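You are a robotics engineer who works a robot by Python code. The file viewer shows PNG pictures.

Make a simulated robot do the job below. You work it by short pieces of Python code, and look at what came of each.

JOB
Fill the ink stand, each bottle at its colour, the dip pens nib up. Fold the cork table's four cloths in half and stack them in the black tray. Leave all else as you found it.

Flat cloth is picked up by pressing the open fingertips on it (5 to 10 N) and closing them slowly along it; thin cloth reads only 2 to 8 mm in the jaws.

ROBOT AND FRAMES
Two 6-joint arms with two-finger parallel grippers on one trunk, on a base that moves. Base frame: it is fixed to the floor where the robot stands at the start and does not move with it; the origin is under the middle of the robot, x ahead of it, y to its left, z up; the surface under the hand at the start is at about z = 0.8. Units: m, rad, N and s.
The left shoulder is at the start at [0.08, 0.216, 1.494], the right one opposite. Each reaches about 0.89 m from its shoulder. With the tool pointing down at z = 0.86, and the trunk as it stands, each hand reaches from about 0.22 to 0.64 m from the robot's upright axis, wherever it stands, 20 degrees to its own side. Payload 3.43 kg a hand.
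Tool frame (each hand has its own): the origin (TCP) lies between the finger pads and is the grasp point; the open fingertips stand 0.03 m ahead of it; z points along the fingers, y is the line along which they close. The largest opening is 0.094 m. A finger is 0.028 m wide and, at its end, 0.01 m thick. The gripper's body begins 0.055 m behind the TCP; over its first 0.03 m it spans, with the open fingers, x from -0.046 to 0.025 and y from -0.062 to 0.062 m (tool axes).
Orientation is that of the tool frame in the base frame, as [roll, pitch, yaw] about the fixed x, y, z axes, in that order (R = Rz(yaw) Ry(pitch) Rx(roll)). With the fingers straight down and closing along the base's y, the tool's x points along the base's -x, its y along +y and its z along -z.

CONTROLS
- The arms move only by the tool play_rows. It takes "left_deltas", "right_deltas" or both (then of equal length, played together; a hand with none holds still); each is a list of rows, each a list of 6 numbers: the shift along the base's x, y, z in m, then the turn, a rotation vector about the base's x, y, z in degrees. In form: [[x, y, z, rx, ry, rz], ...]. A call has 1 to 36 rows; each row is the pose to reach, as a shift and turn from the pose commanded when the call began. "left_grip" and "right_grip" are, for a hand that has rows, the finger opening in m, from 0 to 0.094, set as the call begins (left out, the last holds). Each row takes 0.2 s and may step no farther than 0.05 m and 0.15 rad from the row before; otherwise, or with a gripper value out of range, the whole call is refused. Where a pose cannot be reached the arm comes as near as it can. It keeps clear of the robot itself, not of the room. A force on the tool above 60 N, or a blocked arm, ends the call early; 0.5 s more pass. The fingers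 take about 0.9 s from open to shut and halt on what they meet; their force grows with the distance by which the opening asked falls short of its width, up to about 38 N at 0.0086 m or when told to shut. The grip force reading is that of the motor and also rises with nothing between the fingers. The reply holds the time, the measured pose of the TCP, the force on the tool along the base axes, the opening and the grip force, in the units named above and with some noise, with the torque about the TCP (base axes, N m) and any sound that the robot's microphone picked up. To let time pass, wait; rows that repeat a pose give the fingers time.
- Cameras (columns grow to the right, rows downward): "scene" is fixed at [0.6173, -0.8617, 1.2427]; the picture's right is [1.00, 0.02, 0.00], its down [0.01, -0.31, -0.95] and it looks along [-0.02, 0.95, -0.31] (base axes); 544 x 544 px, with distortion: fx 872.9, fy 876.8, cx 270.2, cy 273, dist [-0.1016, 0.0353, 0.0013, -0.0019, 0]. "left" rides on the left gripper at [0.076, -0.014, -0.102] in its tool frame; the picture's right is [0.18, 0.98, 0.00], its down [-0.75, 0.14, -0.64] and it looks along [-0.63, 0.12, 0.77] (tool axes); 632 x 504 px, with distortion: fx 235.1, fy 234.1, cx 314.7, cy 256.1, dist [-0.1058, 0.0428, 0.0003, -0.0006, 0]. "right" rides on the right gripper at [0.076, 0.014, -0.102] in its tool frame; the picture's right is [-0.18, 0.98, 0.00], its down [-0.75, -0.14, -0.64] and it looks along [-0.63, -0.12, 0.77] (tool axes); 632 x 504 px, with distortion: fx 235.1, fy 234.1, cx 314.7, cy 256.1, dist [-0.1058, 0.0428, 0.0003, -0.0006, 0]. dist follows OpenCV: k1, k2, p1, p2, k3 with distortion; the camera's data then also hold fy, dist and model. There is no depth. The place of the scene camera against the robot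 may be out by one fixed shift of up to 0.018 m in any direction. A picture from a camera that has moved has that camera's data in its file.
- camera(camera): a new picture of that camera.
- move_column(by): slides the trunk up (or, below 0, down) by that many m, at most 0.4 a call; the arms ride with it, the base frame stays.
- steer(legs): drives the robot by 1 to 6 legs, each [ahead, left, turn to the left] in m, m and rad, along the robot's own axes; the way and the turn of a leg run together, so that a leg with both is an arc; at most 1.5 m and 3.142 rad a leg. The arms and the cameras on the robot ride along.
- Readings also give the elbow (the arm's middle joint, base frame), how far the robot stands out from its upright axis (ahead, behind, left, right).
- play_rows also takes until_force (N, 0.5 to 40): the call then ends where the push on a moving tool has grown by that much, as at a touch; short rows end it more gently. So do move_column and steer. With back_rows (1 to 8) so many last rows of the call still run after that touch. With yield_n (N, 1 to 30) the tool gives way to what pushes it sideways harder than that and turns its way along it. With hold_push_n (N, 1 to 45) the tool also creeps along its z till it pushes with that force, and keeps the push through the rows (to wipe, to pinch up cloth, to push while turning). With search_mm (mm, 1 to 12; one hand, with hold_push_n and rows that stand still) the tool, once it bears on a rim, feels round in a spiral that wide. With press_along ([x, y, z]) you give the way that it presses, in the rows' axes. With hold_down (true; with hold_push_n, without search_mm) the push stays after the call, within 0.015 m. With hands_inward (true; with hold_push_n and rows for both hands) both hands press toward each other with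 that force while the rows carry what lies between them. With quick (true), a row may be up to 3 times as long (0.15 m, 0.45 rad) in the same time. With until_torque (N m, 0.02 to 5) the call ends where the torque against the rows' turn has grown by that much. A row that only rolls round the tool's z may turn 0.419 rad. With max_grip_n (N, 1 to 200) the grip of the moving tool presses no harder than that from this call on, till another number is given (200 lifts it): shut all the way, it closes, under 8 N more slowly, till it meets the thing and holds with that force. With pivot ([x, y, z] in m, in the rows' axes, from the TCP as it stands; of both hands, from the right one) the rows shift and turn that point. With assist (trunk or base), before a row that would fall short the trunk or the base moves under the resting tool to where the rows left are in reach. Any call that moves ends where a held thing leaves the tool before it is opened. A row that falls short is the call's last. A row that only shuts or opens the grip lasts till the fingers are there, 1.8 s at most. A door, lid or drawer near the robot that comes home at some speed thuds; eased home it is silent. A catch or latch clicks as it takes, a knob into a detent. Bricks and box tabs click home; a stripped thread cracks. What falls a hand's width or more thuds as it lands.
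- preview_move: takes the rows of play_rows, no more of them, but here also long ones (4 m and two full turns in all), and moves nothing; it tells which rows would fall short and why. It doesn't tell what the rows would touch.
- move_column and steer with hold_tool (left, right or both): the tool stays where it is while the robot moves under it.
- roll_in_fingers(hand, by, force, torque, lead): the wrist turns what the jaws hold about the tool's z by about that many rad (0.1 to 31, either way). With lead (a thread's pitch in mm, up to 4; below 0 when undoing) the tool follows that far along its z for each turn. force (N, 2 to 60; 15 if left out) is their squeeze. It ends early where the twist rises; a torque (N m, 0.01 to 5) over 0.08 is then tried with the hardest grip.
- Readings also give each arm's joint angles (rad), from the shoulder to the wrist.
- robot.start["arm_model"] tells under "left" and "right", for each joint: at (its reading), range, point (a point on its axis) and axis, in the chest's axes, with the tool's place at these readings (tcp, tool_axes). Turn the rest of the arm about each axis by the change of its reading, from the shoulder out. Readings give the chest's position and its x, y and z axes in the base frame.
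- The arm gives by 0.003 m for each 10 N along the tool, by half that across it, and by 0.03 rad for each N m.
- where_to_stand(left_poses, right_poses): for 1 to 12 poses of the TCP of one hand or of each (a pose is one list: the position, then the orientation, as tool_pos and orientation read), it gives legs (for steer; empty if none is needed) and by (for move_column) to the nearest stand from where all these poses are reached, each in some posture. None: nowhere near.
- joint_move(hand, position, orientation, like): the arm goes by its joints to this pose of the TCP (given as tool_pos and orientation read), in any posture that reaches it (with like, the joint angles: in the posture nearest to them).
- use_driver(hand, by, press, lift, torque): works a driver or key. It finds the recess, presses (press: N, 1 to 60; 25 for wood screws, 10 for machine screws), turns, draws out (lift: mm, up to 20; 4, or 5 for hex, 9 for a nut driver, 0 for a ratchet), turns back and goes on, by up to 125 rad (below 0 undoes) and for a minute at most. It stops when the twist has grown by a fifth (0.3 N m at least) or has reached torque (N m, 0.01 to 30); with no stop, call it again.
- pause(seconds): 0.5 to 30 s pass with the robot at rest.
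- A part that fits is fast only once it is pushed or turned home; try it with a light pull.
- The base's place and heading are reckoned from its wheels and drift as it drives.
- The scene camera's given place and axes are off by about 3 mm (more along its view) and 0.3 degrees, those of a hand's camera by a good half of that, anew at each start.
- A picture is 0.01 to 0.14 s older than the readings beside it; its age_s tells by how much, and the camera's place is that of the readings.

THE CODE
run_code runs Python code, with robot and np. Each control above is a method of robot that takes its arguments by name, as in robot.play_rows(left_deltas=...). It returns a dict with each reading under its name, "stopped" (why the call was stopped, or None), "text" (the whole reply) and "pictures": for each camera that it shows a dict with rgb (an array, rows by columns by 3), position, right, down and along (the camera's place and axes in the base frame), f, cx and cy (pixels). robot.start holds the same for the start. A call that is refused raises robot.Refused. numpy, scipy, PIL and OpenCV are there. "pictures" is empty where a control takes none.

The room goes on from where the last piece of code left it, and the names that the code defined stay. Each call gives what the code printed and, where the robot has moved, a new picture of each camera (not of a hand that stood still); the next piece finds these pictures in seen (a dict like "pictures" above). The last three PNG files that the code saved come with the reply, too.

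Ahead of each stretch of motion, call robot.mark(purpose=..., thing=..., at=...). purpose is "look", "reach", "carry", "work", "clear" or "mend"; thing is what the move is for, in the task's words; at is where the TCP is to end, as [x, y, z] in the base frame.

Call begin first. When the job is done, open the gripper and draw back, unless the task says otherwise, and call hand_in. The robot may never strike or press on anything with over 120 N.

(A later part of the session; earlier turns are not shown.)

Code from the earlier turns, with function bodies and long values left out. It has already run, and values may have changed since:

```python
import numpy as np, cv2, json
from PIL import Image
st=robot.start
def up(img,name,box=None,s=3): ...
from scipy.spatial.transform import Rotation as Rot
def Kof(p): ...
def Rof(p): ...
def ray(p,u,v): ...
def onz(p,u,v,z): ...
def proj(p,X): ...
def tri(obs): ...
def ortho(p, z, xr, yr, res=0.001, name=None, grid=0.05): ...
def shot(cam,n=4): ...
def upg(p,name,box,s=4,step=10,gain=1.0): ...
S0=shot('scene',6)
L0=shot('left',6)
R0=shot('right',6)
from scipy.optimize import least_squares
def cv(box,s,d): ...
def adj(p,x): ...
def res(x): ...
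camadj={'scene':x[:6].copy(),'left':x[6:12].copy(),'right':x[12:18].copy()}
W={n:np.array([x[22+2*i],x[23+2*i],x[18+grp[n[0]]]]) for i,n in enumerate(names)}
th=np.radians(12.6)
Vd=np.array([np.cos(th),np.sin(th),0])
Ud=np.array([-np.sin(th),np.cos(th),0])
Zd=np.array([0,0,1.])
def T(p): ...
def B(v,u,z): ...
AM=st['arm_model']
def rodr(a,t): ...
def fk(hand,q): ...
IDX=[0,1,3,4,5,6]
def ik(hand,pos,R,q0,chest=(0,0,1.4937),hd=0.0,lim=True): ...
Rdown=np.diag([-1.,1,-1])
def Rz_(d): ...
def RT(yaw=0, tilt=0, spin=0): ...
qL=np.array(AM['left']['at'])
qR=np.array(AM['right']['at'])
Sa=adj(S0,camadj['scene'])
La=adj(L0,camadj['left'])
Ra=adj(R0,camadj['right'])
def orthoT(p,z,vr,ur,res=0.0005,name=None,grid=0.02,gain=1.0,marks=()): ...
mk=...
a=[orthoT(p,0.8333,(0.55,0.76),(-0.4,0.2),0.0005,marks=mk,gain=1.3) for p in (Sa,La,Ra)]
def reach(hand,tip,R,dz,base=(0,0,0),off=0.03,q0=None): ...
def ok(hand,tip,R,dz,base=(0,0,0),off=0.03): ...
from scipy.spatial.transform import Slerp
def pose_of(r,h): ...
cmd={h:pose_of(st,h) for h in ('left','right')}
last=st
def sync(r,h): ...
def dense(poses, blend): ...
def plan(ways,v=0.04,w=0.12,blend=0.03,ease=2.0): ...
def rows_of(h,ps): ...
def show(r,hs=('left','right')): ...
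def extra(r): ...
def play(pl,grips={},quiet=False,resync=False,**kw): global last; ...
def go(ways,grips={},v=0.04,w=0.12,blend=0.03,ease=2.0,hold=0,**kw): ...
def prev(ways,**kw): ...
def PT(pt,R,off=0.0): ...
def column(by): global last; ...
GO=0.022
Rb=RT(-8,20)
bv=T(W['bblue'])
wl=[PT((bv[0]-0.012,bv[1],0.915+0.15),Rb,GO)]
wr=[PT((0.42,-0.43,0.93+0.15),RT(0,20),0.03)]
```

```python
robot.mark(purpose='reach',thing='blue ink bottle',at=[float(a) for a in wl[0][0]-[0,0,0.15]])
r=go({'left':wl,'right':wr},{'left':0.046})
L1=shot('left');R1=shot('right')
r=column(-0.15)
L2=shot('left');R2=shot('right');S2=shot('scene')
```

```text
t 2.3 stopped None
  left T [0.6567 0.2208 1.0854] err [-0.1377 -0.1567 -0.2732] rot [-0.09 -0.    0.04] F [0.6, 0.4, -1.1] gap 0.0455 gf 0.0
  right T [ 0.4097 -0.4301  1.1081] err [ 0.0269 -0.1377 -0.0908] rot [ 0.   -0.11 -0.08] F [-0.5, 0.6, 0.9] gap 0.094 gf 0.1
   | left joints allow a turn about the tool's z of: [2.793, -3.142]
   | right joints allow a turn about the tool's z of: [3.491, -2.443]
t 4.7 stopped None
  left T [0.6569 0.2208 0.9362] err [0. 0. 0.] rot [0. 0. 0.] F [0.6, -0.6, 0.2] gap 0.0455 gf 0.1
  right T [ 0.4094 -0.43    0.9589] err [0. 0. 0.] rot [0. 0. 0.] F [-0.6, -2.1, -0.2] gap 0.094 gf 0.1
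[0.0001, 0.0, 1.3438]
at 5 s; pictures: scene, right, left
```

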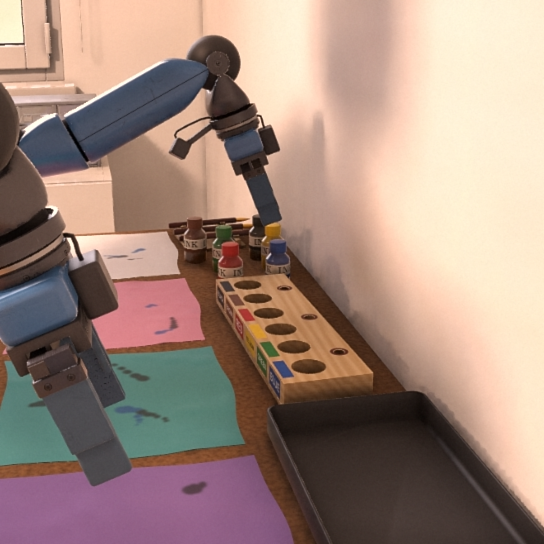

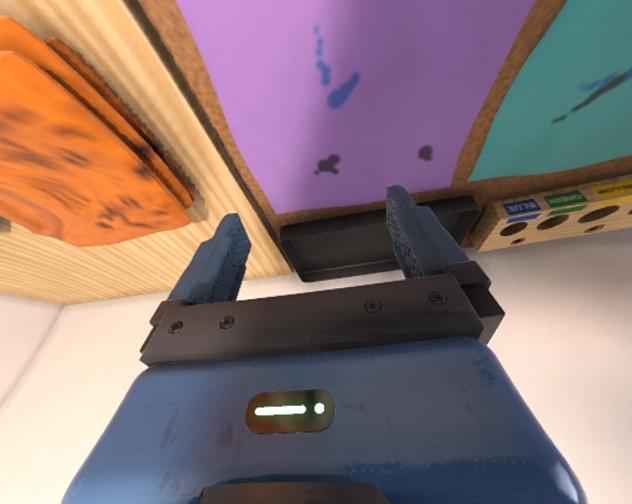

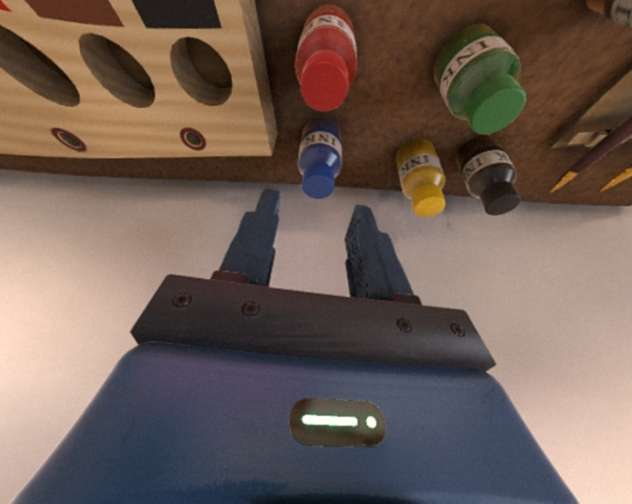

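```python
from scipy.ndimage import map_coordinates, gaussian_filter
def circ_edges(p,c,z,r,band=0.003,angs=None,n=72):
    # radial edge points on plane z around table-frame centre c
    a=np.radians(np.arange(0,360,360/n) if angs is None else angs); rr=r+np.linspace(-band,band,41)
    X=(c[0]+np.cos(a)[:,None]*rr)[...,None]*Vd+(c[1]+np.sin(a)[:,None]*rr)[...,None]*Ud+z*Zd
    uv=proj(p,X); im=np.stack([map_coordinates(gaussian_filter(p['rgb'][...,k].astype(float),0.6),[uv[...,1],uv[...,0]],order=3,mode='nearest') for k in range(3)],-1)
    g=np.linalg.norm(np.gradient(im,axis=1),axis=2); j=g[:,2:-2].argmax(1)+2
    good=(j>2)&(j<38); i=np.arange(len(a))
    return uv[i,j][good],np.c_[c[0]+np.cos(a)*rr[j],c[1]+np.sin(a)*rr[j]][good],g[i,j][good]
def fit_circ(p,c,z,r,band=0.003,angs=None,fixr=False,it=3):
    c=np.array(c[:2],float)
    for k in range(it):
        uv,pts,g=circ_edges(p,c,z,r,band,angs); w=np.minimum(1,g/np.median(g))
        f=lambda x:w*(np.linalg.norm(pts-x[:2],axis=1)-(r if fixr else x[2]))*1000
        s=least_squares(f,np.r_[c,r],loss='cauchy',f_scale=0.3); c=s.x[:2]
        if not fixr: r=s.x[2]
        band=max(0.002,band*0.7)
    return np.r_[c,r,np.median(np.abs(s.fun))],uv
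for nm,p in (('L0',L0),('L1',L1),('L2',L2)):
    print(nm,p['position'])
    for n in ('wblack','wbrown','wred','wyellow','wgreen','wblue'):
        if nm=='L2' and n in('wyellow','wgreen','wblue'): continue
        if nm=='L0' and n in('wblack','wbrown'): continue
        try: print('  ',n,fit_circ(p,T(W[n]),0.8333,0.0195)[0],T(W[n])[:2])
        except Exception as e: print(n,e)
    for n in ('bblue','bred','bgreen','byellow','bblack','bbrown'):
        try: print('  ',n,fit_circ(p,T(W[n]),0.8695,0.012,angs=np.arange(-110,111,5))[0],T(W[n])[:2])
        except Exception as e: print(n,e)
mkb=[(*T(W[n])[:2],0.012) for n in ('bblue','bred','bgreen','byellow','bblack','bbrown')]
a=[orthoT(p,0.8695,(0.55,0.73),(0.16,0.44),0.0003,marks=mkb,gain=1.3) for p in (L1,L2)]
Image.fromarray(np.vstack(a)).save('l.png')
a=[orthoT(p,0.83,(0.5,0.8),(-0.62,-0.1),0.0005,gain=1.6) for p in (R1,R2)]
Image.fromarray(np.vstack(a)).save('r.png')
upg(L2,'s.png',(0,0,320,220),4,gain=1.5)
```

```text
L0 [0.384  0.3539 1.1427]
   wred [0.6254 0.0251 0.0187 0.1671] [0.6243 0.0271]
   wyellow [ 0.6295 -0.0315  0.0189  0.1194] [ 0.628 -0.029]
   wgreen [ 0.6335 -0.088   0.019   0.1103] [ 0.632  -0.0851]
   wblue [ 0.6372 -0.1446  0.0189  0.1907] [ 0.6354 -0.1417]
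   bblue [0.6768 0.2192 0.0124 0.2324] [0.6763 0.2198]
   bred [0.6061 0.2194 0.0126 0.0978] [0.6057 0.2197]
   bgreen [0.6106 0.315  0.0125 0.1023] [0.611 0.315]
   byellow [0.6882 0.3126 0.0118 0.2397] [0.6879 0.3123]
   bblack [0.6778 0.3696 0.011  0.1539] [0.6783 0.3701]
   bbrown [0.572  0.3763 0.0124 0.2862] [0.5725 0.3763]
L1 [0.4879 0.3365 1.1559]
   wblack [0.6174 0.1382 0.0192 0.1009] [0.6171 0.1399]
   wbrown [0.6212 0.0818 0.0191 0.1085] [0.6208 0.0835]
   wred [0.6251 0.0253 0.019  0.0984] [0.6243 0.0271]
   wyellow [ 0.6285 -0.0313  0.0194  0.0998] [ 0.628 -0.029]
   wgreen [ 0.633  -0.0878  0.0187  0.0444] [ 0.632  -0.0851]
   wblue [ 0.6357 -0.1395  0.0198  0.4915] [ 0.6354 -0.1417]
   bblue [0.6758 0.2189 0.0133 0.1895] [0.6763 0.2198]
   bred [0.6054 0.2188 0.0131 0.196 ] [0.6057 0.2197]
   bgreen [0.6097 0.3146 0.0129 0.0873] [0.611 0.315]
   byellow [0.6881 0.3119 0.0125 0.1658] [0.6879 0.3123]
   bblack [0.6778 0.369  0.0124 0.1651] [0.6783 0.3701]
   bbrown [0.5728 0.3767 0.0136 0.2948] [0.5725 0.3763]
L2 [0.4879 0.3365 1.0065]
   wblack [0.618  0.1381 0.0194 0.0797] [0.6171 0.1399]
   wbrown [0.6218 0.0812 0.0194 0.0974] [0.6208 0.0835]
   wred [0.6256 0.0241 0.0194 0.0941] [0.6243 0.0271]
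   bblue [0.6778 0.2196 0.0121 0.0973] [0.6763 0.2198]
   bred [0.606  0.2198 0.0129 0.1005] [0.6057 0.2197]
   bgreen [0.6111 0.3164 0.0123 0.1781] [0.611 0.315]
   byellow [0.6886 0.3129 0.0125 0.1551] [0.6879 0.3123]
   bblack [0.6788 0.3704 0.0121 0.1283] [0.6783 0.3701]
   bbrown [0.5704 0.3745 0.0127 0.5375] [0.5725 0.3763]
at 5 s; pictures: l.png, r.png, s.png
```

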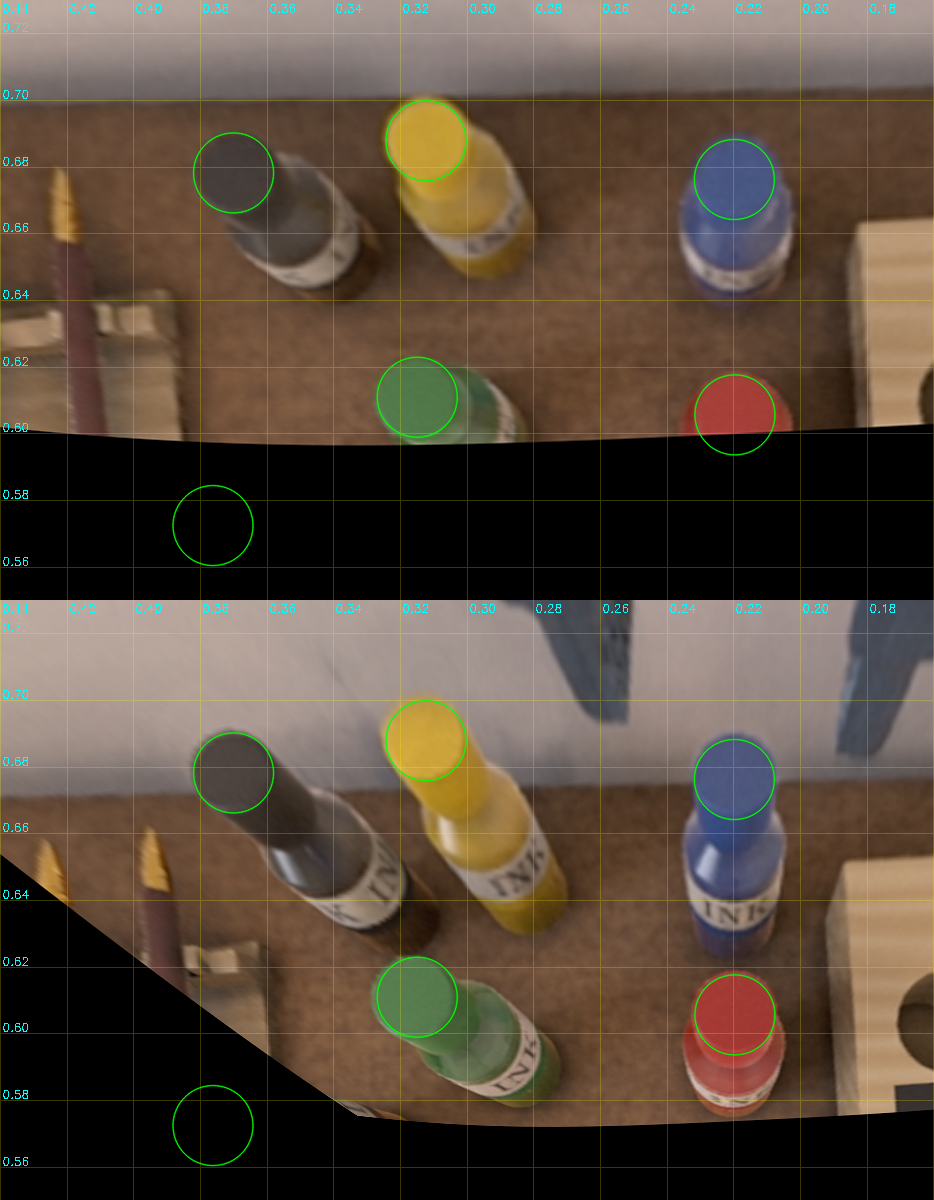

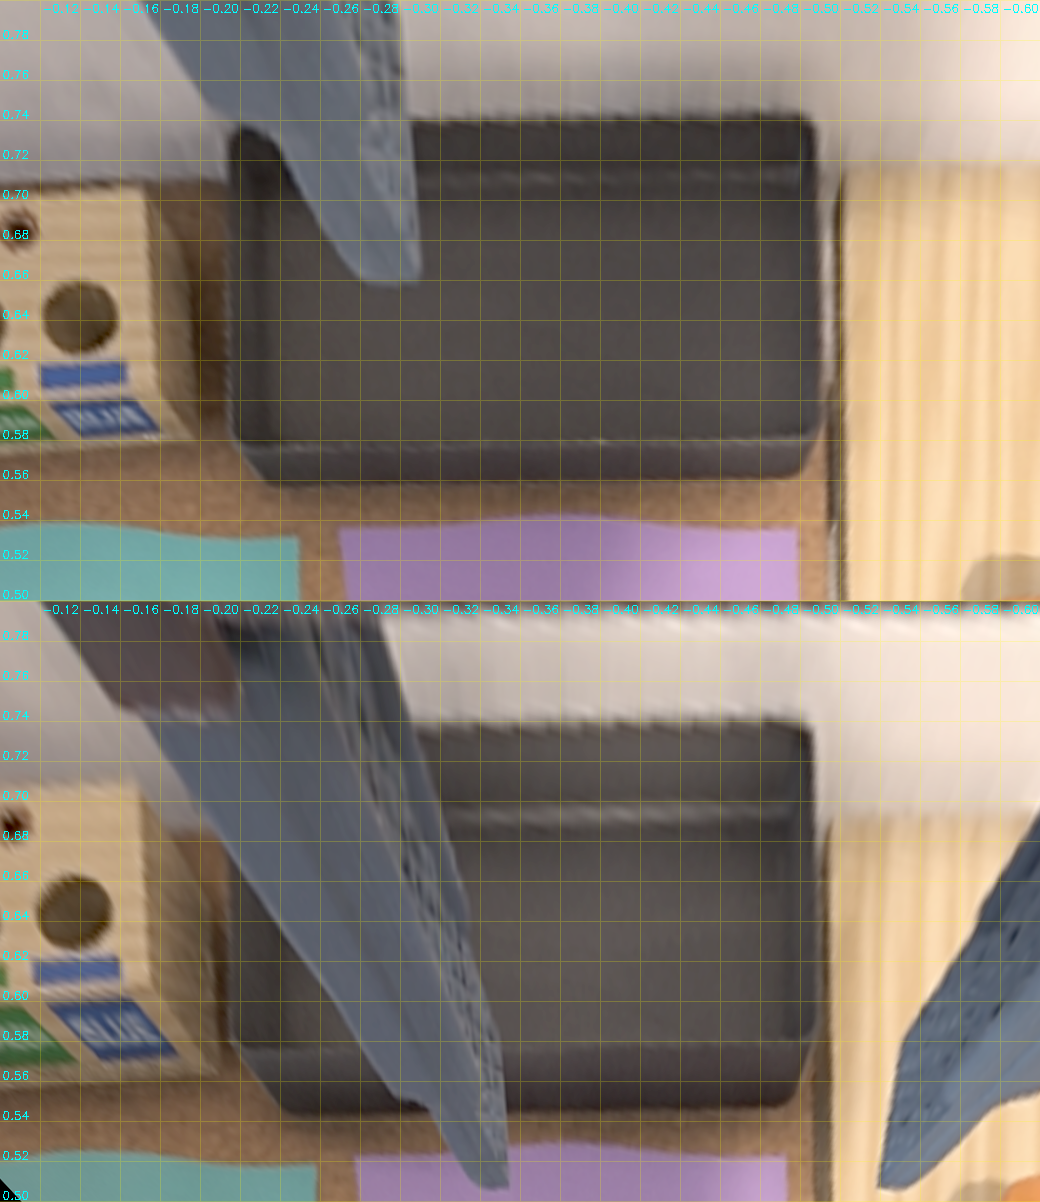

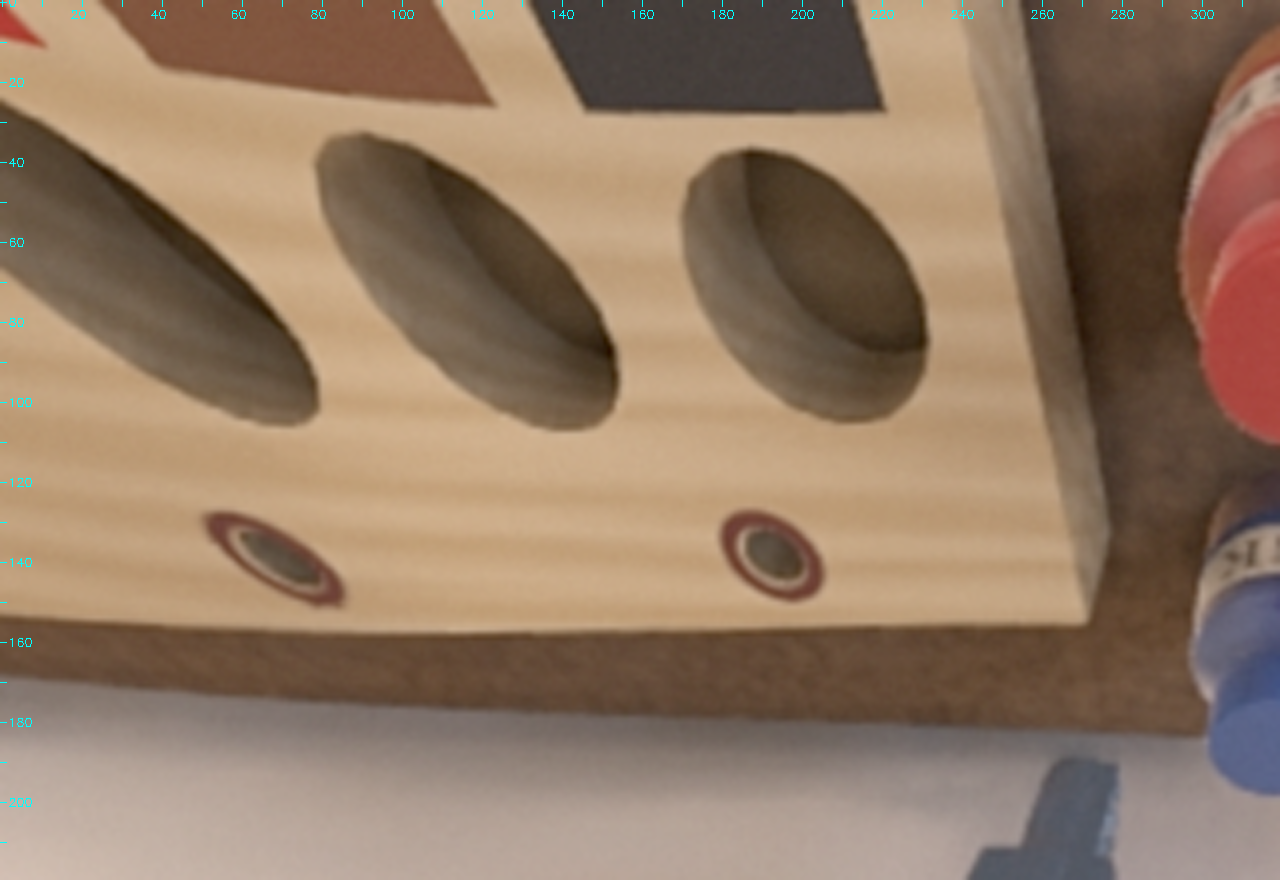

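```python
def fit_multi(items,z0,r0,band=0.003):
    # items: {name:(c,[pics],angs)} shared z and r
    ks=list(items); x=np.r_[z0,r0,np.concatenate([items[k][0][:2] for k in ks])]
    for it in range(3):
        E=[]
        for i,k in enumerate(ks):
            for p in items[k][1]:
                uv,_,g=circ_edges(p,x[2+2*i:4+2*i],x[0],x[1],band,items[k][2])
                m=(uv[:,0]>2)&(uv[:,0]<p['rgb'].shape[1]-3)&(uv[:,1]>2)&(uv[:,1]<p['rgb'].shape[0]-3)
                if m.sum()<5: continue
                d=np.array([ray(p,*q)[1] for q in uv[m]]); E.append((i,np.array(p['position']),d))
        def f(x):
            o=[]
            for i,c,d in E:
                X=c+d*((x[0]-c[2])/d[:,2])[:,None]; o.append(np.hypot(X@Vd-x[2+2*i],X@Ud-x[3+2*i])-x[1])
            return np.concatenate(o)*1000
        s=least_squares(f,x,loss='cauchy',f_scale=0.3); x=s.x; band=0.002
    print('z %.4f r %.4f med %.2f'%(x[0],x[1],np.median(abs(s.fun))),{k:x[2+2*i:4+2*i].round(4).tolist() for i,k in enumerate(ks)})
    return x[0],x[1],{k:x[2+2*i:4+2*i] for i,k in enumerate(ks)}
zw,rw,wells=fit_multi({'black':(T(W['wblack']),[L1,L2],None),'brown':(T(W['wbrown']),[L1,L2],None),'red':(T(W['wred']),[L0,L1,L2],None),'yellow':(T(W['wyellow']),[L0,L1],None),'green':(T(W['wgreen']),[L0,L1],None),'blue':(T(W['wblue']),[L0],None)},0.835,0.019)
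an=np.arange(-100,101,5)
zb,rb,bots=fit_multi({k:(T(W['b'+k]),ps,an) for k,ps in dict(blue=[L0,L1,L2],red=[L0,L2],green=[L0,L1,L2],yellow=[L0,L1,L2],black=[L1,L2],brown=[L0]).items()},0.871,0.0122)
for n in ('wh1','wh2'): print(n,fit_circ(L2,T(W[n]),zw,0.010,0.002)[0],fit_circ(L2,T(W[n]),zw,0.0058,0.0015)[0])
print(fit_circ(L1,T(W['wh3']),zw,0.010,0.002)[0])
for u,v in ((770/4,260/4),(830/4,333/4),(890/4,352/4)):
    print([ (z,round(float(np.linalg.norm(T(onz(L2,u-.5,v-.5,z))[:2]-wells['black'])),4)) for z in (0.80,0.804,0.808,0.812)])
def toolpts(p,h,pts,r=None):
    P,R=pose_of(r or last,h); return proj(p,P+np.array(pts)@R.T)
g=last['left_finger_gap']/2
pts=[[sx*0.014,sy*(g+t),0.03] for sx in (1,-1) for sy in (1,-1) for t in (0,0.01)]
uv=toolpts(L2,'left',pts); print(uv)
q=dict(L2); box=(230,170,400,270); upg(q,'l.png',box,7,gain=1.5)
im=np.array(Image.open('l.png'))
for u,v in uv: cv2.circle(im,(int((u-box[0]+.5)*7),int((v-box[1]+.5)*7)),3,(255,0,0),-1)
Image.fromarray(im).save('l.png')
```

```text
z 0.8353 r 0.0189 med 0.20 {'black': [0.6172, 0.1389], 'brown': [0.6208, 0.0827], 'red': [0.6247, 0.0266], 'yellow': [0.6284, -0.0296], 'green': [0.6323, -0.0858], 'blue': [0.636, -0.1421]}
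z 0.8709 r 0.0124 med 0.22 {'blue': [0.6759, 0.2194], 'red': [0.6056, 0.2197], 'green': [0.6098, 0.3147], 'yellow': [0.6869, 0.3118], 'black': [0.677, 0.3684], 'brown': [0.5712, 0.3758]}
wh1 [0.6644 0.1135 0.0104 0.0171] [0.6639 0.114  0.0057 0.0931]
wh2 [0.6722 0.0004 0.0104 0.1697] [0.6714 0.0018 0.0059 0.1169]
[ 0.679  -0.112   0.0104  0.1359]
[(0.8, 0.0232), (0.804, 0.0209), (0.808, 0.0185), (0.812, 0.0163)]
[(0.8, 0.0242), (0.804, 0.0217), (0.808, 0.0192), (0.812, 0.0168)]
[(0.8, 0.0224), (0.804, 0.0205), (0.808, 0.0187), (0.812, 0.017)]
[[354.1892 203.279 ]
 [369.4137 206.0758]
 [281.1302 190.5988]
 [264.4829 187.8775]
 [342.672  239.013 ]
 [356.4632 241.1915]
 [277.0115 228.8672]
 [262.125  226.6181]]
at 5 s; pictures: l.png
```

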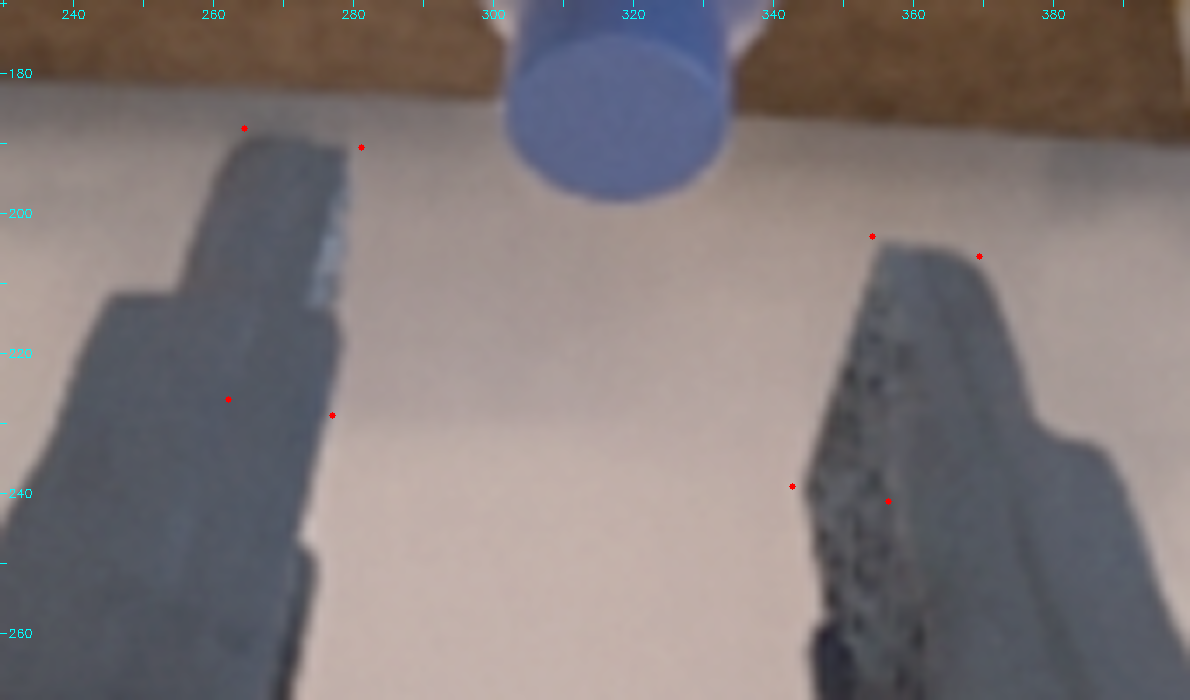

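```python
ZG=0.8645
def mark(purpose,thing,p): robot.mark(purpose=purpose,thing=thing,at=[round(float(a),4) for a in p])
def grip(h,g,n=1,**kw): return play({h:[cmd[h]]*n},{h:g},**kw)
b=bots['blue']; tgt=PT((b[0],b[1],ZG),Rb,GO)
mark('reach','blue ink bottle',tgt[0])
go({'left':[PT((b[0]-0.002,b[1],ZG+0.02),Rb,GO),tgt]},v=0.025,blend=0.01,quiet=True)
r=grip('left',0.0,max_grip_n=20)
L3=shot('left',2)
w=wells['blue']
assert 0.018<r['left_finger_gap']<0.028
tgt=PT((w[0],w[1],ZG+0.047),Rb,GO)
mark('carry','blue ink bottle',PT((w[0],w[1],ZG+0.008),Rb,GO)[0])
r=go({'left':[PT((b[0],b[1],ZG+0.068),Rb,GO),PT((w[0],w[1],ZG+0.068),Rb,GO),tgt]},v=0.04,blend=0.025)
L4=shot('left');S4=shot('scene')
```

```text
t 7.8 stopped None
  left T [0.6682 0.2202 0.8845] err [-0.162  -0.2349 -0.6732] rot [-0.03  0.12  0.07] F [1.9, 0.0, 0.6] gap 0.0241 gf 18.4
   | left joints allow a turn about the tool's z of: [2.793, -3.142]
t 10.8 stopped None
  left T [ 0.628  -0.1411  0.9316] err [-0.4932 -0.1896 -0.5732] rot [-0.1   0.11  0.04] F [1.1, 0.6, 0.4] gap 0.0238 gf 17.8
   | left joints allow a turn about the tool's z of: [3.491, -2.443]
at 11 s; pictures: scene, left
```

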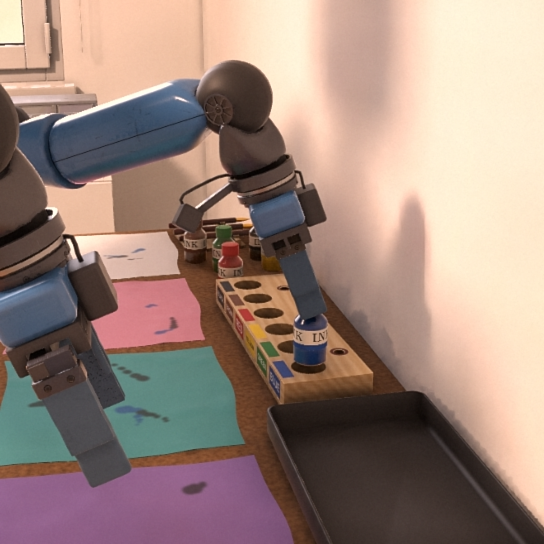

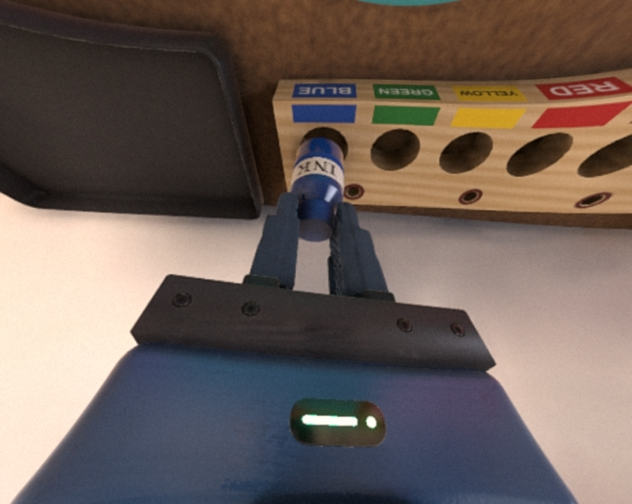

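```python
def overlay(p,name,box,circles=(),pts=(),s=7,gain=1.5,segs=()):
    upg(p,name,box,s,gain=gain); im=np.array(Image.open(name))
    f=lambda uv:np.round((uv-np.array(box[:2])+.5)*s).astype(int)
    a=np.radians(np.arange(0,360,6))
    for (v,u,z,r,col) in circles:
        X=(v+r*np.cos(a))[:,None]*Vd+(u+r*np.sin(a))[:,None]*Ud+z*Zd
        for q in f(proj(p,X)): cv2.circle(im,(int(q[0]),int(q[1])),1,col,-1)
    for X in pts:
        q=f(proj(p,np.array([X])))[0]; cv2.circle(im,(int(q[0]),int(q[1])),3,(255,0,0),-1)
    for (A,C) in segs:
        for q in f(proj(p,np.linspace(A,C,40))): cv2.circle(im,(int(q[0]),int(q[1])),1,(0,255,0),-1)
    Image.fromarray(im).save(name)
zw,rw,wells=fit_multi({'black':(wells['black'],[L1,L2],None),'brown':(wells['brown'],[L1,L2],None),'red':(wells['red'],[L0,L1,L2,L4],None),'yellow':(wells['yellow'],[L0,L1,L4],None),'green':(wells['green'],[L0,L1,L4],None),'blue':(wells['blue'],[L0],None)},0.835,0.019)
for k in ('green','yellow','red'): print(k,fit_circ(L4,wells[k],zw,0.019)[0])
print('blue',fit_circ(L4,wells['blue'],zw,0.019,angs=np.arange(110,251,5),fixr=True)[0])
P,R=pose_of(last,'left'); G=T(P+GO*R[:,2]); print(G)
zb0=G[2]-(ZG-0.80)
print('foot',fit_circ(L4,G,zb0+0.001,0.017,angs=np.arange(110,251,5))[0])
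print('cap',fit_circ(L4,G,zb0+0.071,0.0124,0.002,angs=np.r_[-60:61:5,140:221:5])[0])
cs=[(*wells['blue'],zw,0.019,(0,255,0)),(G[0],G[1],zb0,0.017,(255,255,0)),(G[0],G[1],zb0+0.071,0.0124,(255,0,0)),(G[0],G[1],zb0+0.043,0.017,(255,0,255))]
overlay(L4,'l.png',(260,110,380,255),cs)
Sa=adj(S4,camadj['scene'])
overlay(Sa,'s.png',(270,280,360,385),cs,s=9)
```

```text
z 0.8361 r 0.0189 med 0.29 {'black': [0.6169, 0.1392], 'brown': [0.6206, 0.0833], 'red': [0.624, 0.0271], 'yellow': [0.6276, -0.0287], 'green': [0.6313, -0.0844], 'blue': [0.6355, -0.141]}
green [ 0.6311 -0.0841  0.0188  0.0994]
yellow [ 0.6274 -0.0286  0.0189  0.092 ]
red [0.6235 0.027  0.0188 0.1203]
blue [ 0.635  -0.1398  0.019   0.08  ]
[ 0.6355 -0.1422  0.9109]
foot [ 0.6356 -0.1424  0.0181  0.0169]
cap [ 0.635  -0.1422  0.0115  0.1223]
at 11 s; pictures: l.png, s.png
```

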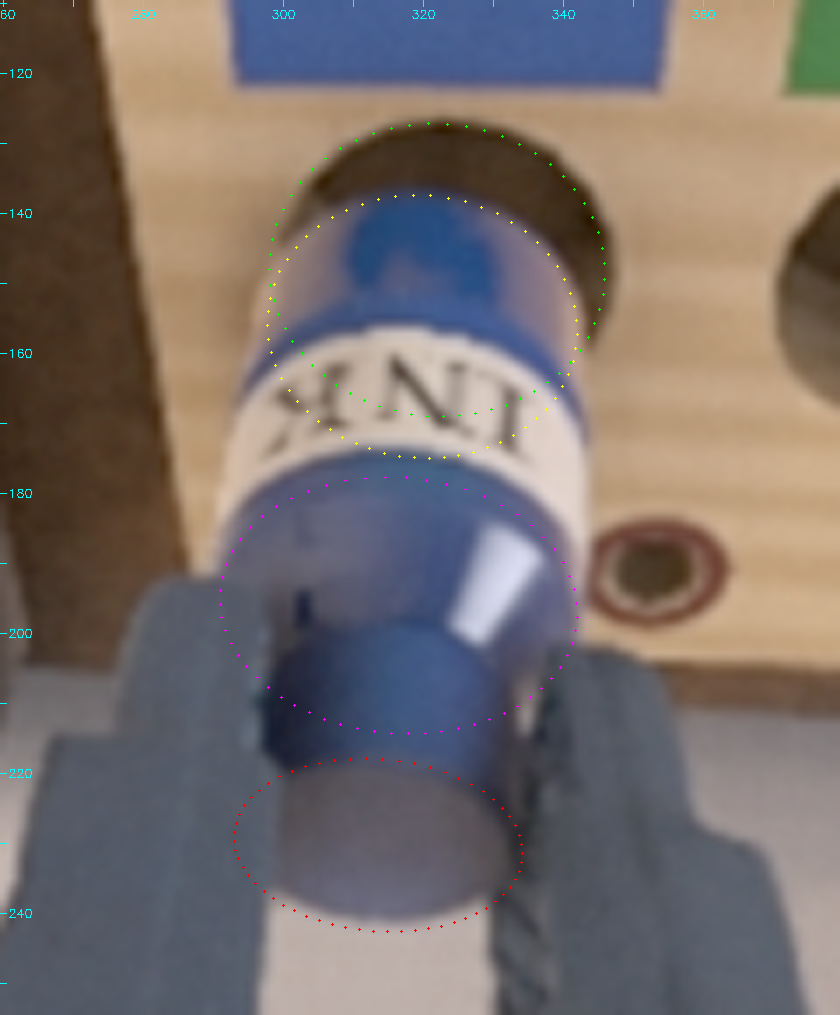

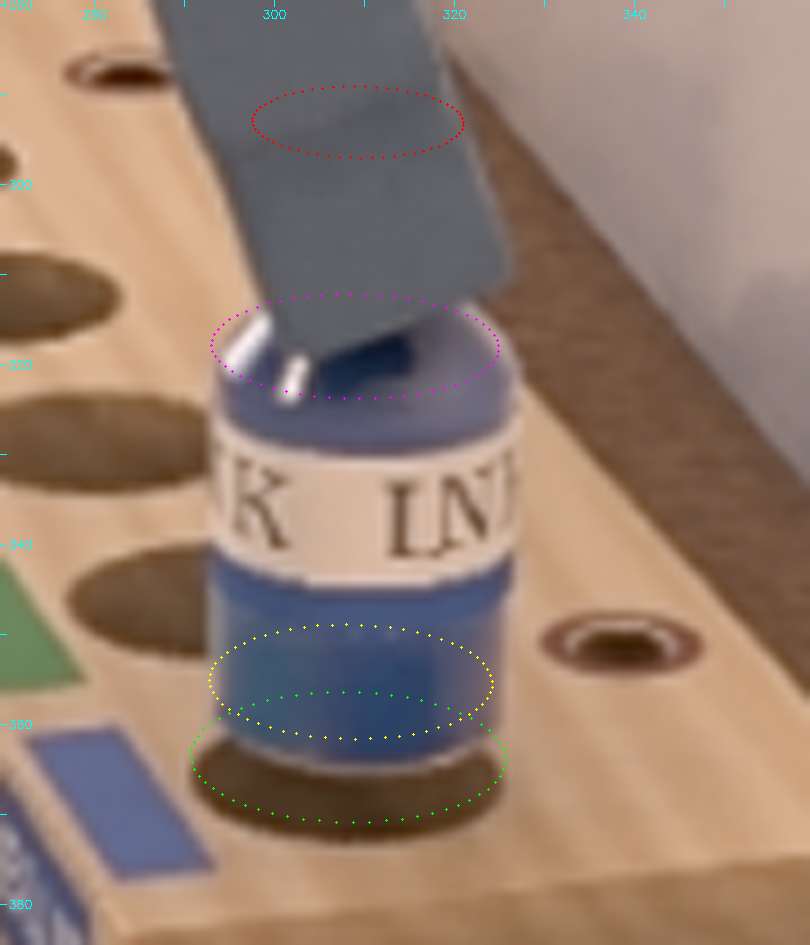

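```python
w=np.array([0.6360-0.0005,-0.1421+0.0025])
r=go({'left':[PT((w[0],w[1],0.9045),Rb,GO),PT((w[0],w[1],0.8700),Rb,GO)]},v=0.006,blend=0.002,ease=1.0,until_force=6)
P,R=pose_of(r,'left'); print(T(P+GO*R[:,2]))
```

```text
t 13.4 stopped stopped in row 8 (left hand): the force on the tool changed by as much as was asked; the commanded pose now lies on the row's line, as far along as the tool got
  left T [ 0.6277 -0.1388  0.8946] err [-0.2477 -0.2886  3.9268] rot [-0.03  0.12  0.07] F [0.7, 0.7, 0.8] gap 0.0238 gf 17.5
   | left joints allow a turn about the tool's z of: [3.491, -2.443]
   | stopped in row 8 (left hand): the force on the tool changed by as much as was asked; the commanded pose now lies on the row's line, as far along as the tool got
[ 0.6352 -0.1398  0.8739]
at 13 s; pictures: scene, left
```

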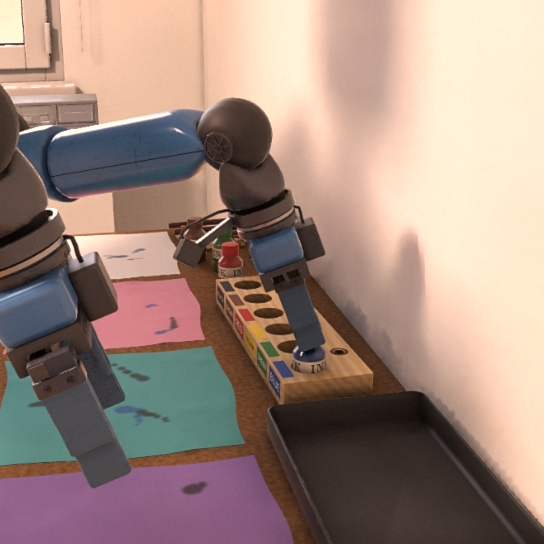

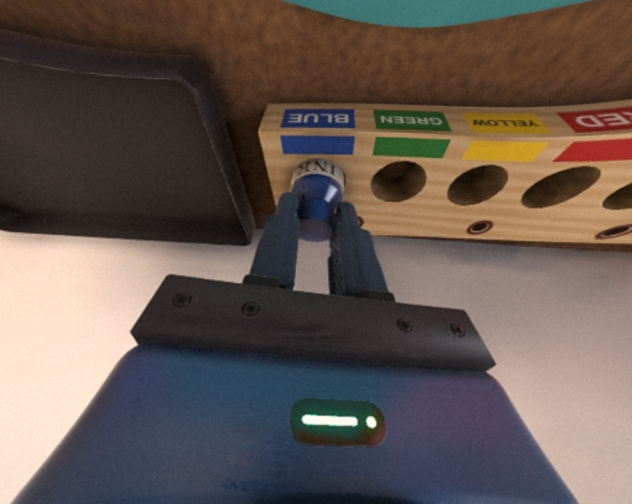

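```python
def Gnow(h='left',off=None):
    P,R=pose_of(last,h); return T(P+(GO if off is None else off)*R[:,2])
def release_and_fetch(prevname,name,zc=0.092):
    global Lp,Lh,Sh
    g=T(cmd['left'][0]+GO*cmd['left'][1][:,2])
    mark('clear',prevname+' ink bottle',PT((g[0],g[1],0.915),Rb,GO)[0])
    grip('left',0.044,quiet=True)
    b=bots[name]; tgt=PT((b[0],b[1],ZG),Rb,GO)
    mark('reach',name+' ink bottle',tgt[0])
    go({'left':[PT((g[0],g[1],0.922),Rb,GO),PT((b[0],b[1],0.922),Rb,GO),tgt]},v=0.04,blend=0.022,ease=2.5,quiet=True)
    Lp=shot('left',1)
    r=grip('left',0.0,max_grip_n=20)
    assert 0.018<r['left_finger_gap']<0.028
    w=wells[name]; tgt=PT((w[0],w[1],ZG+0.047),Rb,GO)
    mark('carry',name+' ink bottle',PT((w[0],w[1],ZG+0.009),Rb,GO)[0])
    r=go({'left':[PT((b[0],b[1],ZG+zc),Rb,GO),PT((w[0],w[1],ZG+zc),Rb,GO),tgt]},v=0.04,blend=0.022)
    Lh=shot('left');Sh=shot('scene',2)
def measure(name,p):
    G=Gnow(); z0=G[2]-0.0638
    wf=fit_circ(p,wells[name],0.8361,0.019,angs=np.arange(115,246,5),fixr=True)[0]
    ft=fit_circ(p,G,z0+0.001,0.0178,0.002,angs=np.arange(115,246,5),fixr=True)[0]
    lb=fit_circ(p,G,z0+ZL,0.018,0.002,angs=np.arange(115,246,5),fixr=True)[0]
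    print('G',G,'well',wf,'prior',wells[name],'foot',ft,'label',lb)
    overlay(p,'l.png',(260,110,380,255),[(*wf[:2],0.8361,0.019,(0,255,0)),(*ft[:2],z0+0.001,0.0178,(255,255,0)),(*lb[:2],z0+ZL,0.018,(255,0,0))],s=5)
    return G,wf,ft,lb
for z in (0.018,0.020,0.022,0.024): print(z,fit_circ(L4,(0.6355,-0.1422),0.8471+z,0.018,0.002,angs=np.arange(115,246,5),fixr=True)[0])
print(fit_circ(L4,(0.6355,-0.1422),0.8481,0.0178,0.002,angs=np.arange(115,246,5),fixr=True)[0])
ZL=0.022
release_and_fetch('blue','green')
m=measure('green',Lh)
```

```text
0.018 [ 0.6348 -0.1423  0.018   0.0897]
0.02 [ 0.6375 -0.1424  0.018   0.1195]
0.022 [ 0.636  -0.1424  0.018   0.0909]
0.024 [ 0.6347 -0.1424  0.018   0.0866]
[ 0.6349 -0.1423  0.0178  0.0682]
t 19.4 stopped None
  left T [0.6025 0.3157 0.8844] err [ 0.0859 -0.0085 -0.7732] rot [0.01 0.12 0.08] F [0.9, 0.6, 1.3] gap 0.0241 gf 17.2
   | left joints allow a turn about the tool's z of: [2.443, -3.316]
t 22.8 stopped None
  left T [ 0.6243 -0.0829  0.9316] err [ 0.316   0.515  -0.5732] rot [0.02 0.01 0.2 ] F [1.2, -1.0, 0.3] gap 0.0241 gf 18.3
   | left joints allow a turn about the tool's z of: [3.316, -2.618]
G [ 0.6317 -0.0839  0.9109] well [ 0.6314 -0.0839  0.019   0.0333] prior [ 0.6313 -0.0844] foot [ 0.6324 -0.0838  0.0178  0.0936] label [ 0.6338 -0.0838  0.018   0.1181]
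at 23 s; pictures: scene, left, l.png
```

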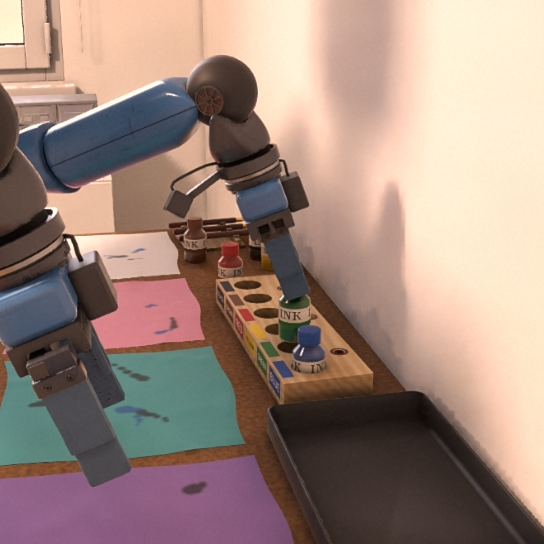

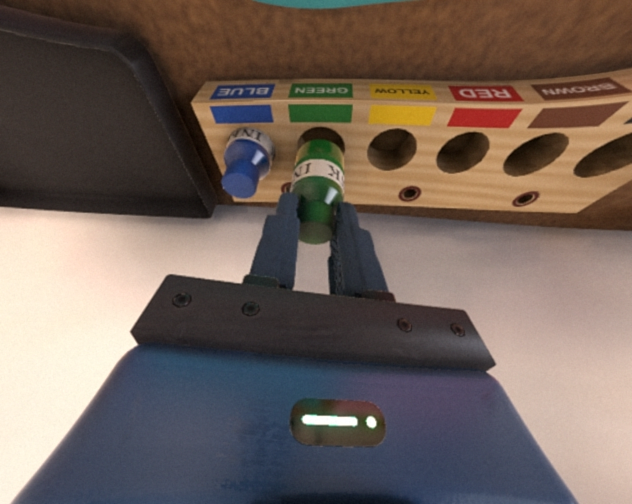

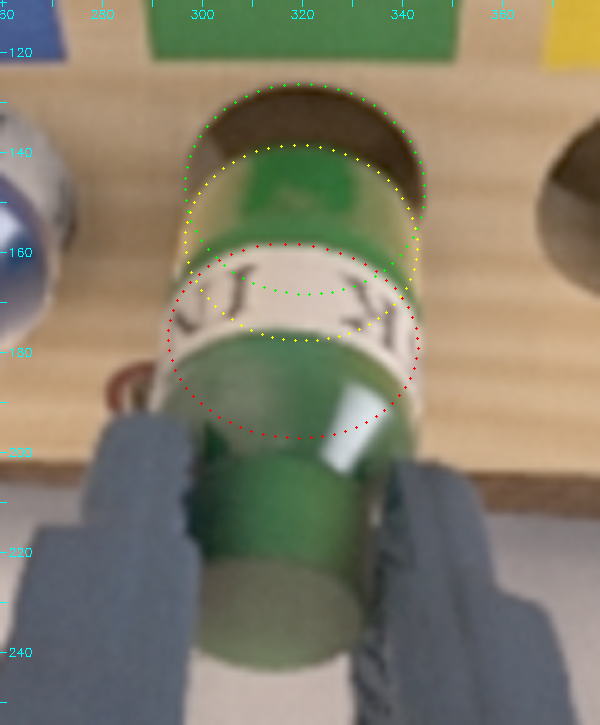

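```python
def insert(m,use='both'):
    G,wf,ft,lb=m
    c={'both':(ft[:2]+lb[:2]-[0.0012,0])/2,'label':lb[:2]-[0.0012,0]}[use]
    d=wf[:2]-c-[0.0002,0]; print('corr mm',d*1000); assert np.abs(d).max()<0.004
    g=T(cmd['left'][0]+GO*cmd['left'][1][:,2]); w=g[:2]+d
    r=go({'left':[PT((w[0],w[1],0.9045),Rb,GO),PT((w[0],w[1],0.8705),Rb,GO)]},v=0.006,blend=0.002,ease=1.0,until_force=6)
    G=Gnow(); print('end',G); assert G[2]<0.8765
insert(m)
release_and_fetch('green','yellow')
m=measure('yellow',Lh)
```

```text
corr mm [-1.3436 -0.1298]
t 24.8 stopped None
  left T [ 0.6231 -0.0834  0.8923] err [0.5989 0.1347 1.1268] rot [0.02 0.01 0.14] F [0.6, -0.7, 2.7] gap 0.0241 gf 18.3
   | left joints allow a turn about the tool's z of: [3.316, -2.618]
end [ 0.6306 -0.0845  0.8716]
t 30.8 stopped None
  left T [0.6799 0.313  0.8847] err [ 0.3833  0.2788 -0.4732] rot [-0.02  0.    0.07] F [0.9, 0.7, 1.4] gap 0.0238 gf 18.2
   | left joints allow a turn about the tool's z of: [2.618, -3.316]
t 34.1 stopped None
  left T [ 0.6205 -0.0279  0.9315] err [ 0.3805 -0.2381 -0.6732] rot [-0.02  0.    0.07] F [0.8, 0.5, 0.3] gap 0.0238 gf 18.9
   | left joints allow a turn about the tool's z of: [3.142, -2.618]
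G [ 0.6279 -0.029   0.9108] well [ 0.6279 -0.028   0.019   0.0968] prior [ 0.6276 -0.0287] foot [ 0.6291 -0.0289  0.0178  0.0917] label [ 0.6307 -0.0291  0.018   0.1246]
at 34 s; pictures: scene, left, l.png
```

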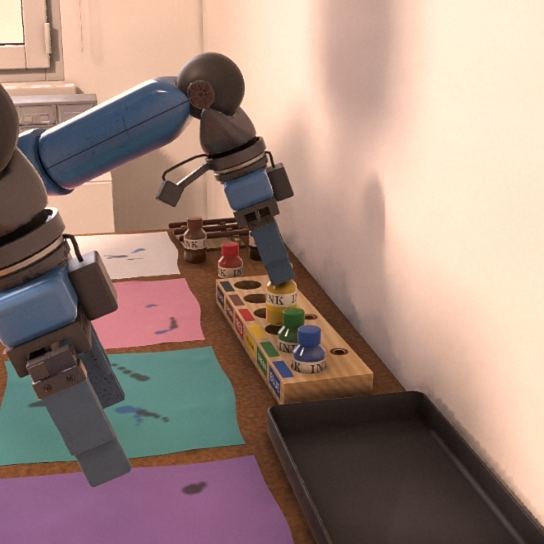

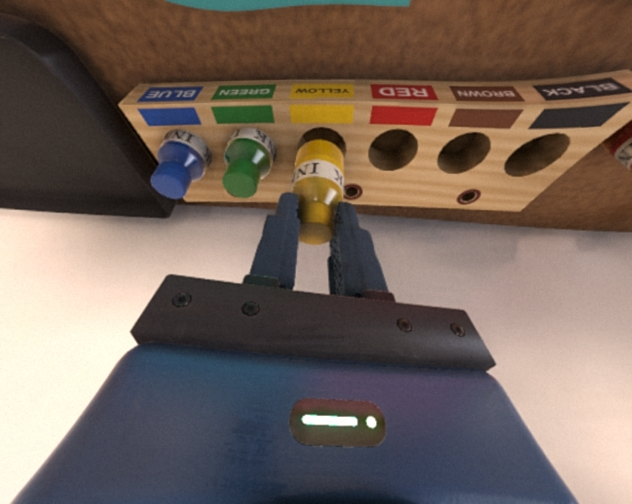

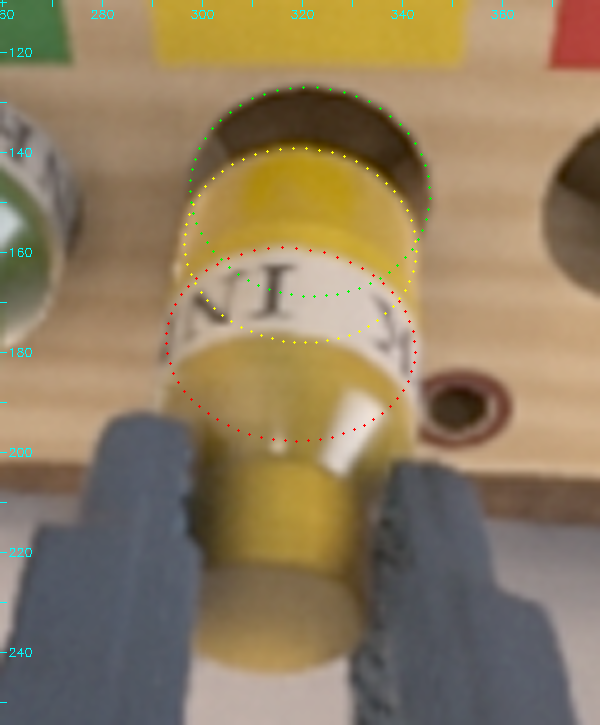

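```python
insert(m)
release_and_fetch('yellow','red',zc=0.068)
m=measure('red',Lh)
```

```text
corr mm [-1.5977  0.9602]
t 36.1 stopped None
  left T [ 0.6188 -0.0268  0.8927] err [ 0.2491 -0.1267  1.5268] rot [-0.02  0.    0.07] F [1.0, 0.3, 3.4] gap 0.0238 gf 17.9
   | left joints allow a turn about the tool's z of: [3.316, -2.618]
end [ 0.6262 -0.0279  0.872 ]
t 41.7 stopped None
  left T [0.5982 0.2208 0.8843] err [ 0.0061  0.0908 -0.8732] rot [-0.09 -0.    0.04] F [0.9, -0.8, 1.2] gap 0.0241 gf 17.2
   | left joints allow a turn about the tool's z of: [2.793, -3.142]
t 43.9 stopped None
  left T [0.6165 0.0281 0.9317] err [-0.079  -0.0486 -0.4732] rot [-0.09 -0.    0.04] F [1.6, 0.3, 0.9] gap 0.0241 gf 17.6
   | left joints allow a turn about the tool's z of: [3.142, -2.793]
G [0.6239 0.027  0.911 ] well [0.6243 0.0277 0.019  0.0894] prior [0.624  0.0271] foot [0.6246 0.0268 0.0178 0.1125] label [0.6261 0.0268 0.018  0.1763]
at 44 s; pictures: scene, left, l.png
```

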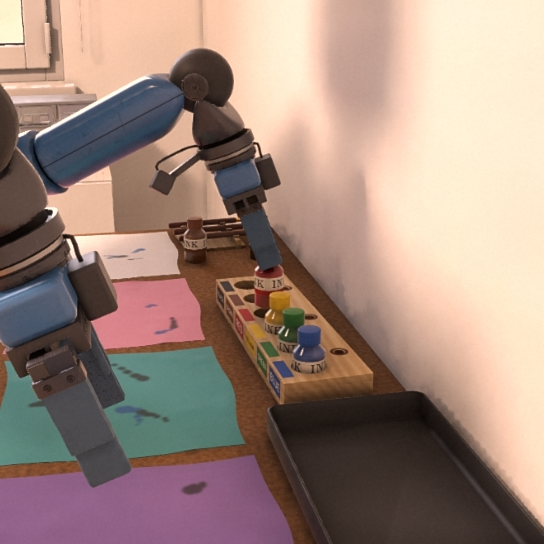

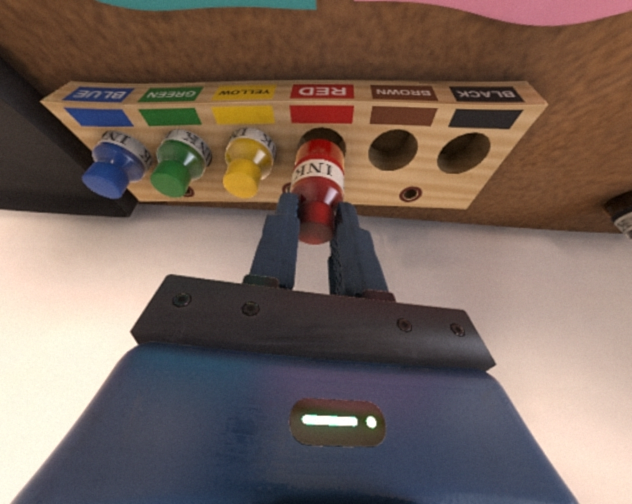

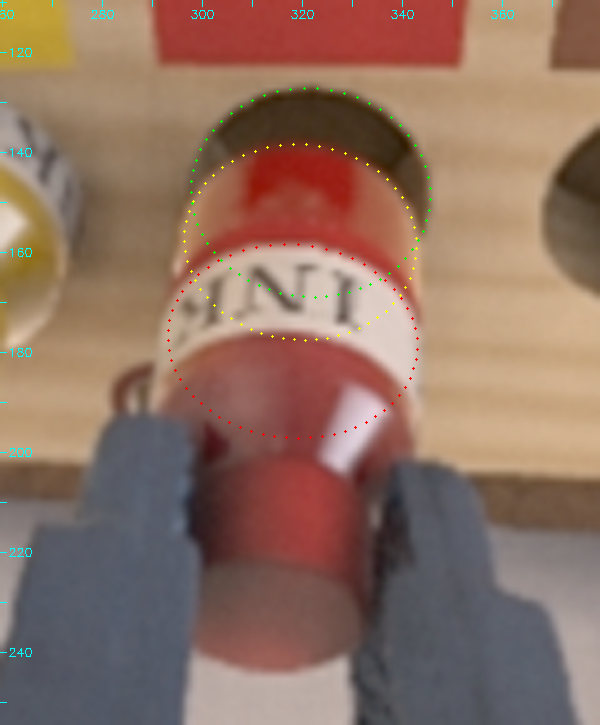

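```python
insert(m)
release_and_fetch('red','brown',zc=0.066)
Lbrown=Lp
m=measure('brown',Lh)
```

```text
corr mm [-0.6907  0.9005]
t 46.1 stopped None
  left T [0.6158 0.0291 0.8922] err [-0.1085  0.0233  1.0268] rot [-0.06 -0.29  0.04] F [1.8, 0.1, 3.7] gap 0.0241 gf 17.1
   | left joints allow a turn about the tool's z of: [3.142, -2.793]
end [0.6233 0.028  0.8716]
t 51.9 stopped None
  left T [0.5638 0.3775 0.8842] err [-0.0741  0.6464 -0.9732] rot [-0.07 -0.23  0.04] F [0.3, 0.4, -0.1] gap 0.0241 gf 17.3
   | left joints allow a turn about the tool's z of: [2.269, -3.491]
t 54.6 stopped None
  left T [0.6136 0.0848 0.9317] err [ 0.3234  0.5359 -0.4732] rot [-0.07 -0.23  0.04] F [1.3, -0.6, 0.5] gap 0.0239 gf 19.0
   | left joints allow a turn about the tool's z of: [2.967, -2.793]
G [0.6211 0.0837 0.9111] well [0.6205 0.0838 0.019  0.0845] prior [0.6206 0.0833] foot [0.6218 0.0836 0.0178 0.1231] label [0.6233 0.0837 0.018  0.1009]
at 55 s; pictures: scene, left, l.png
```

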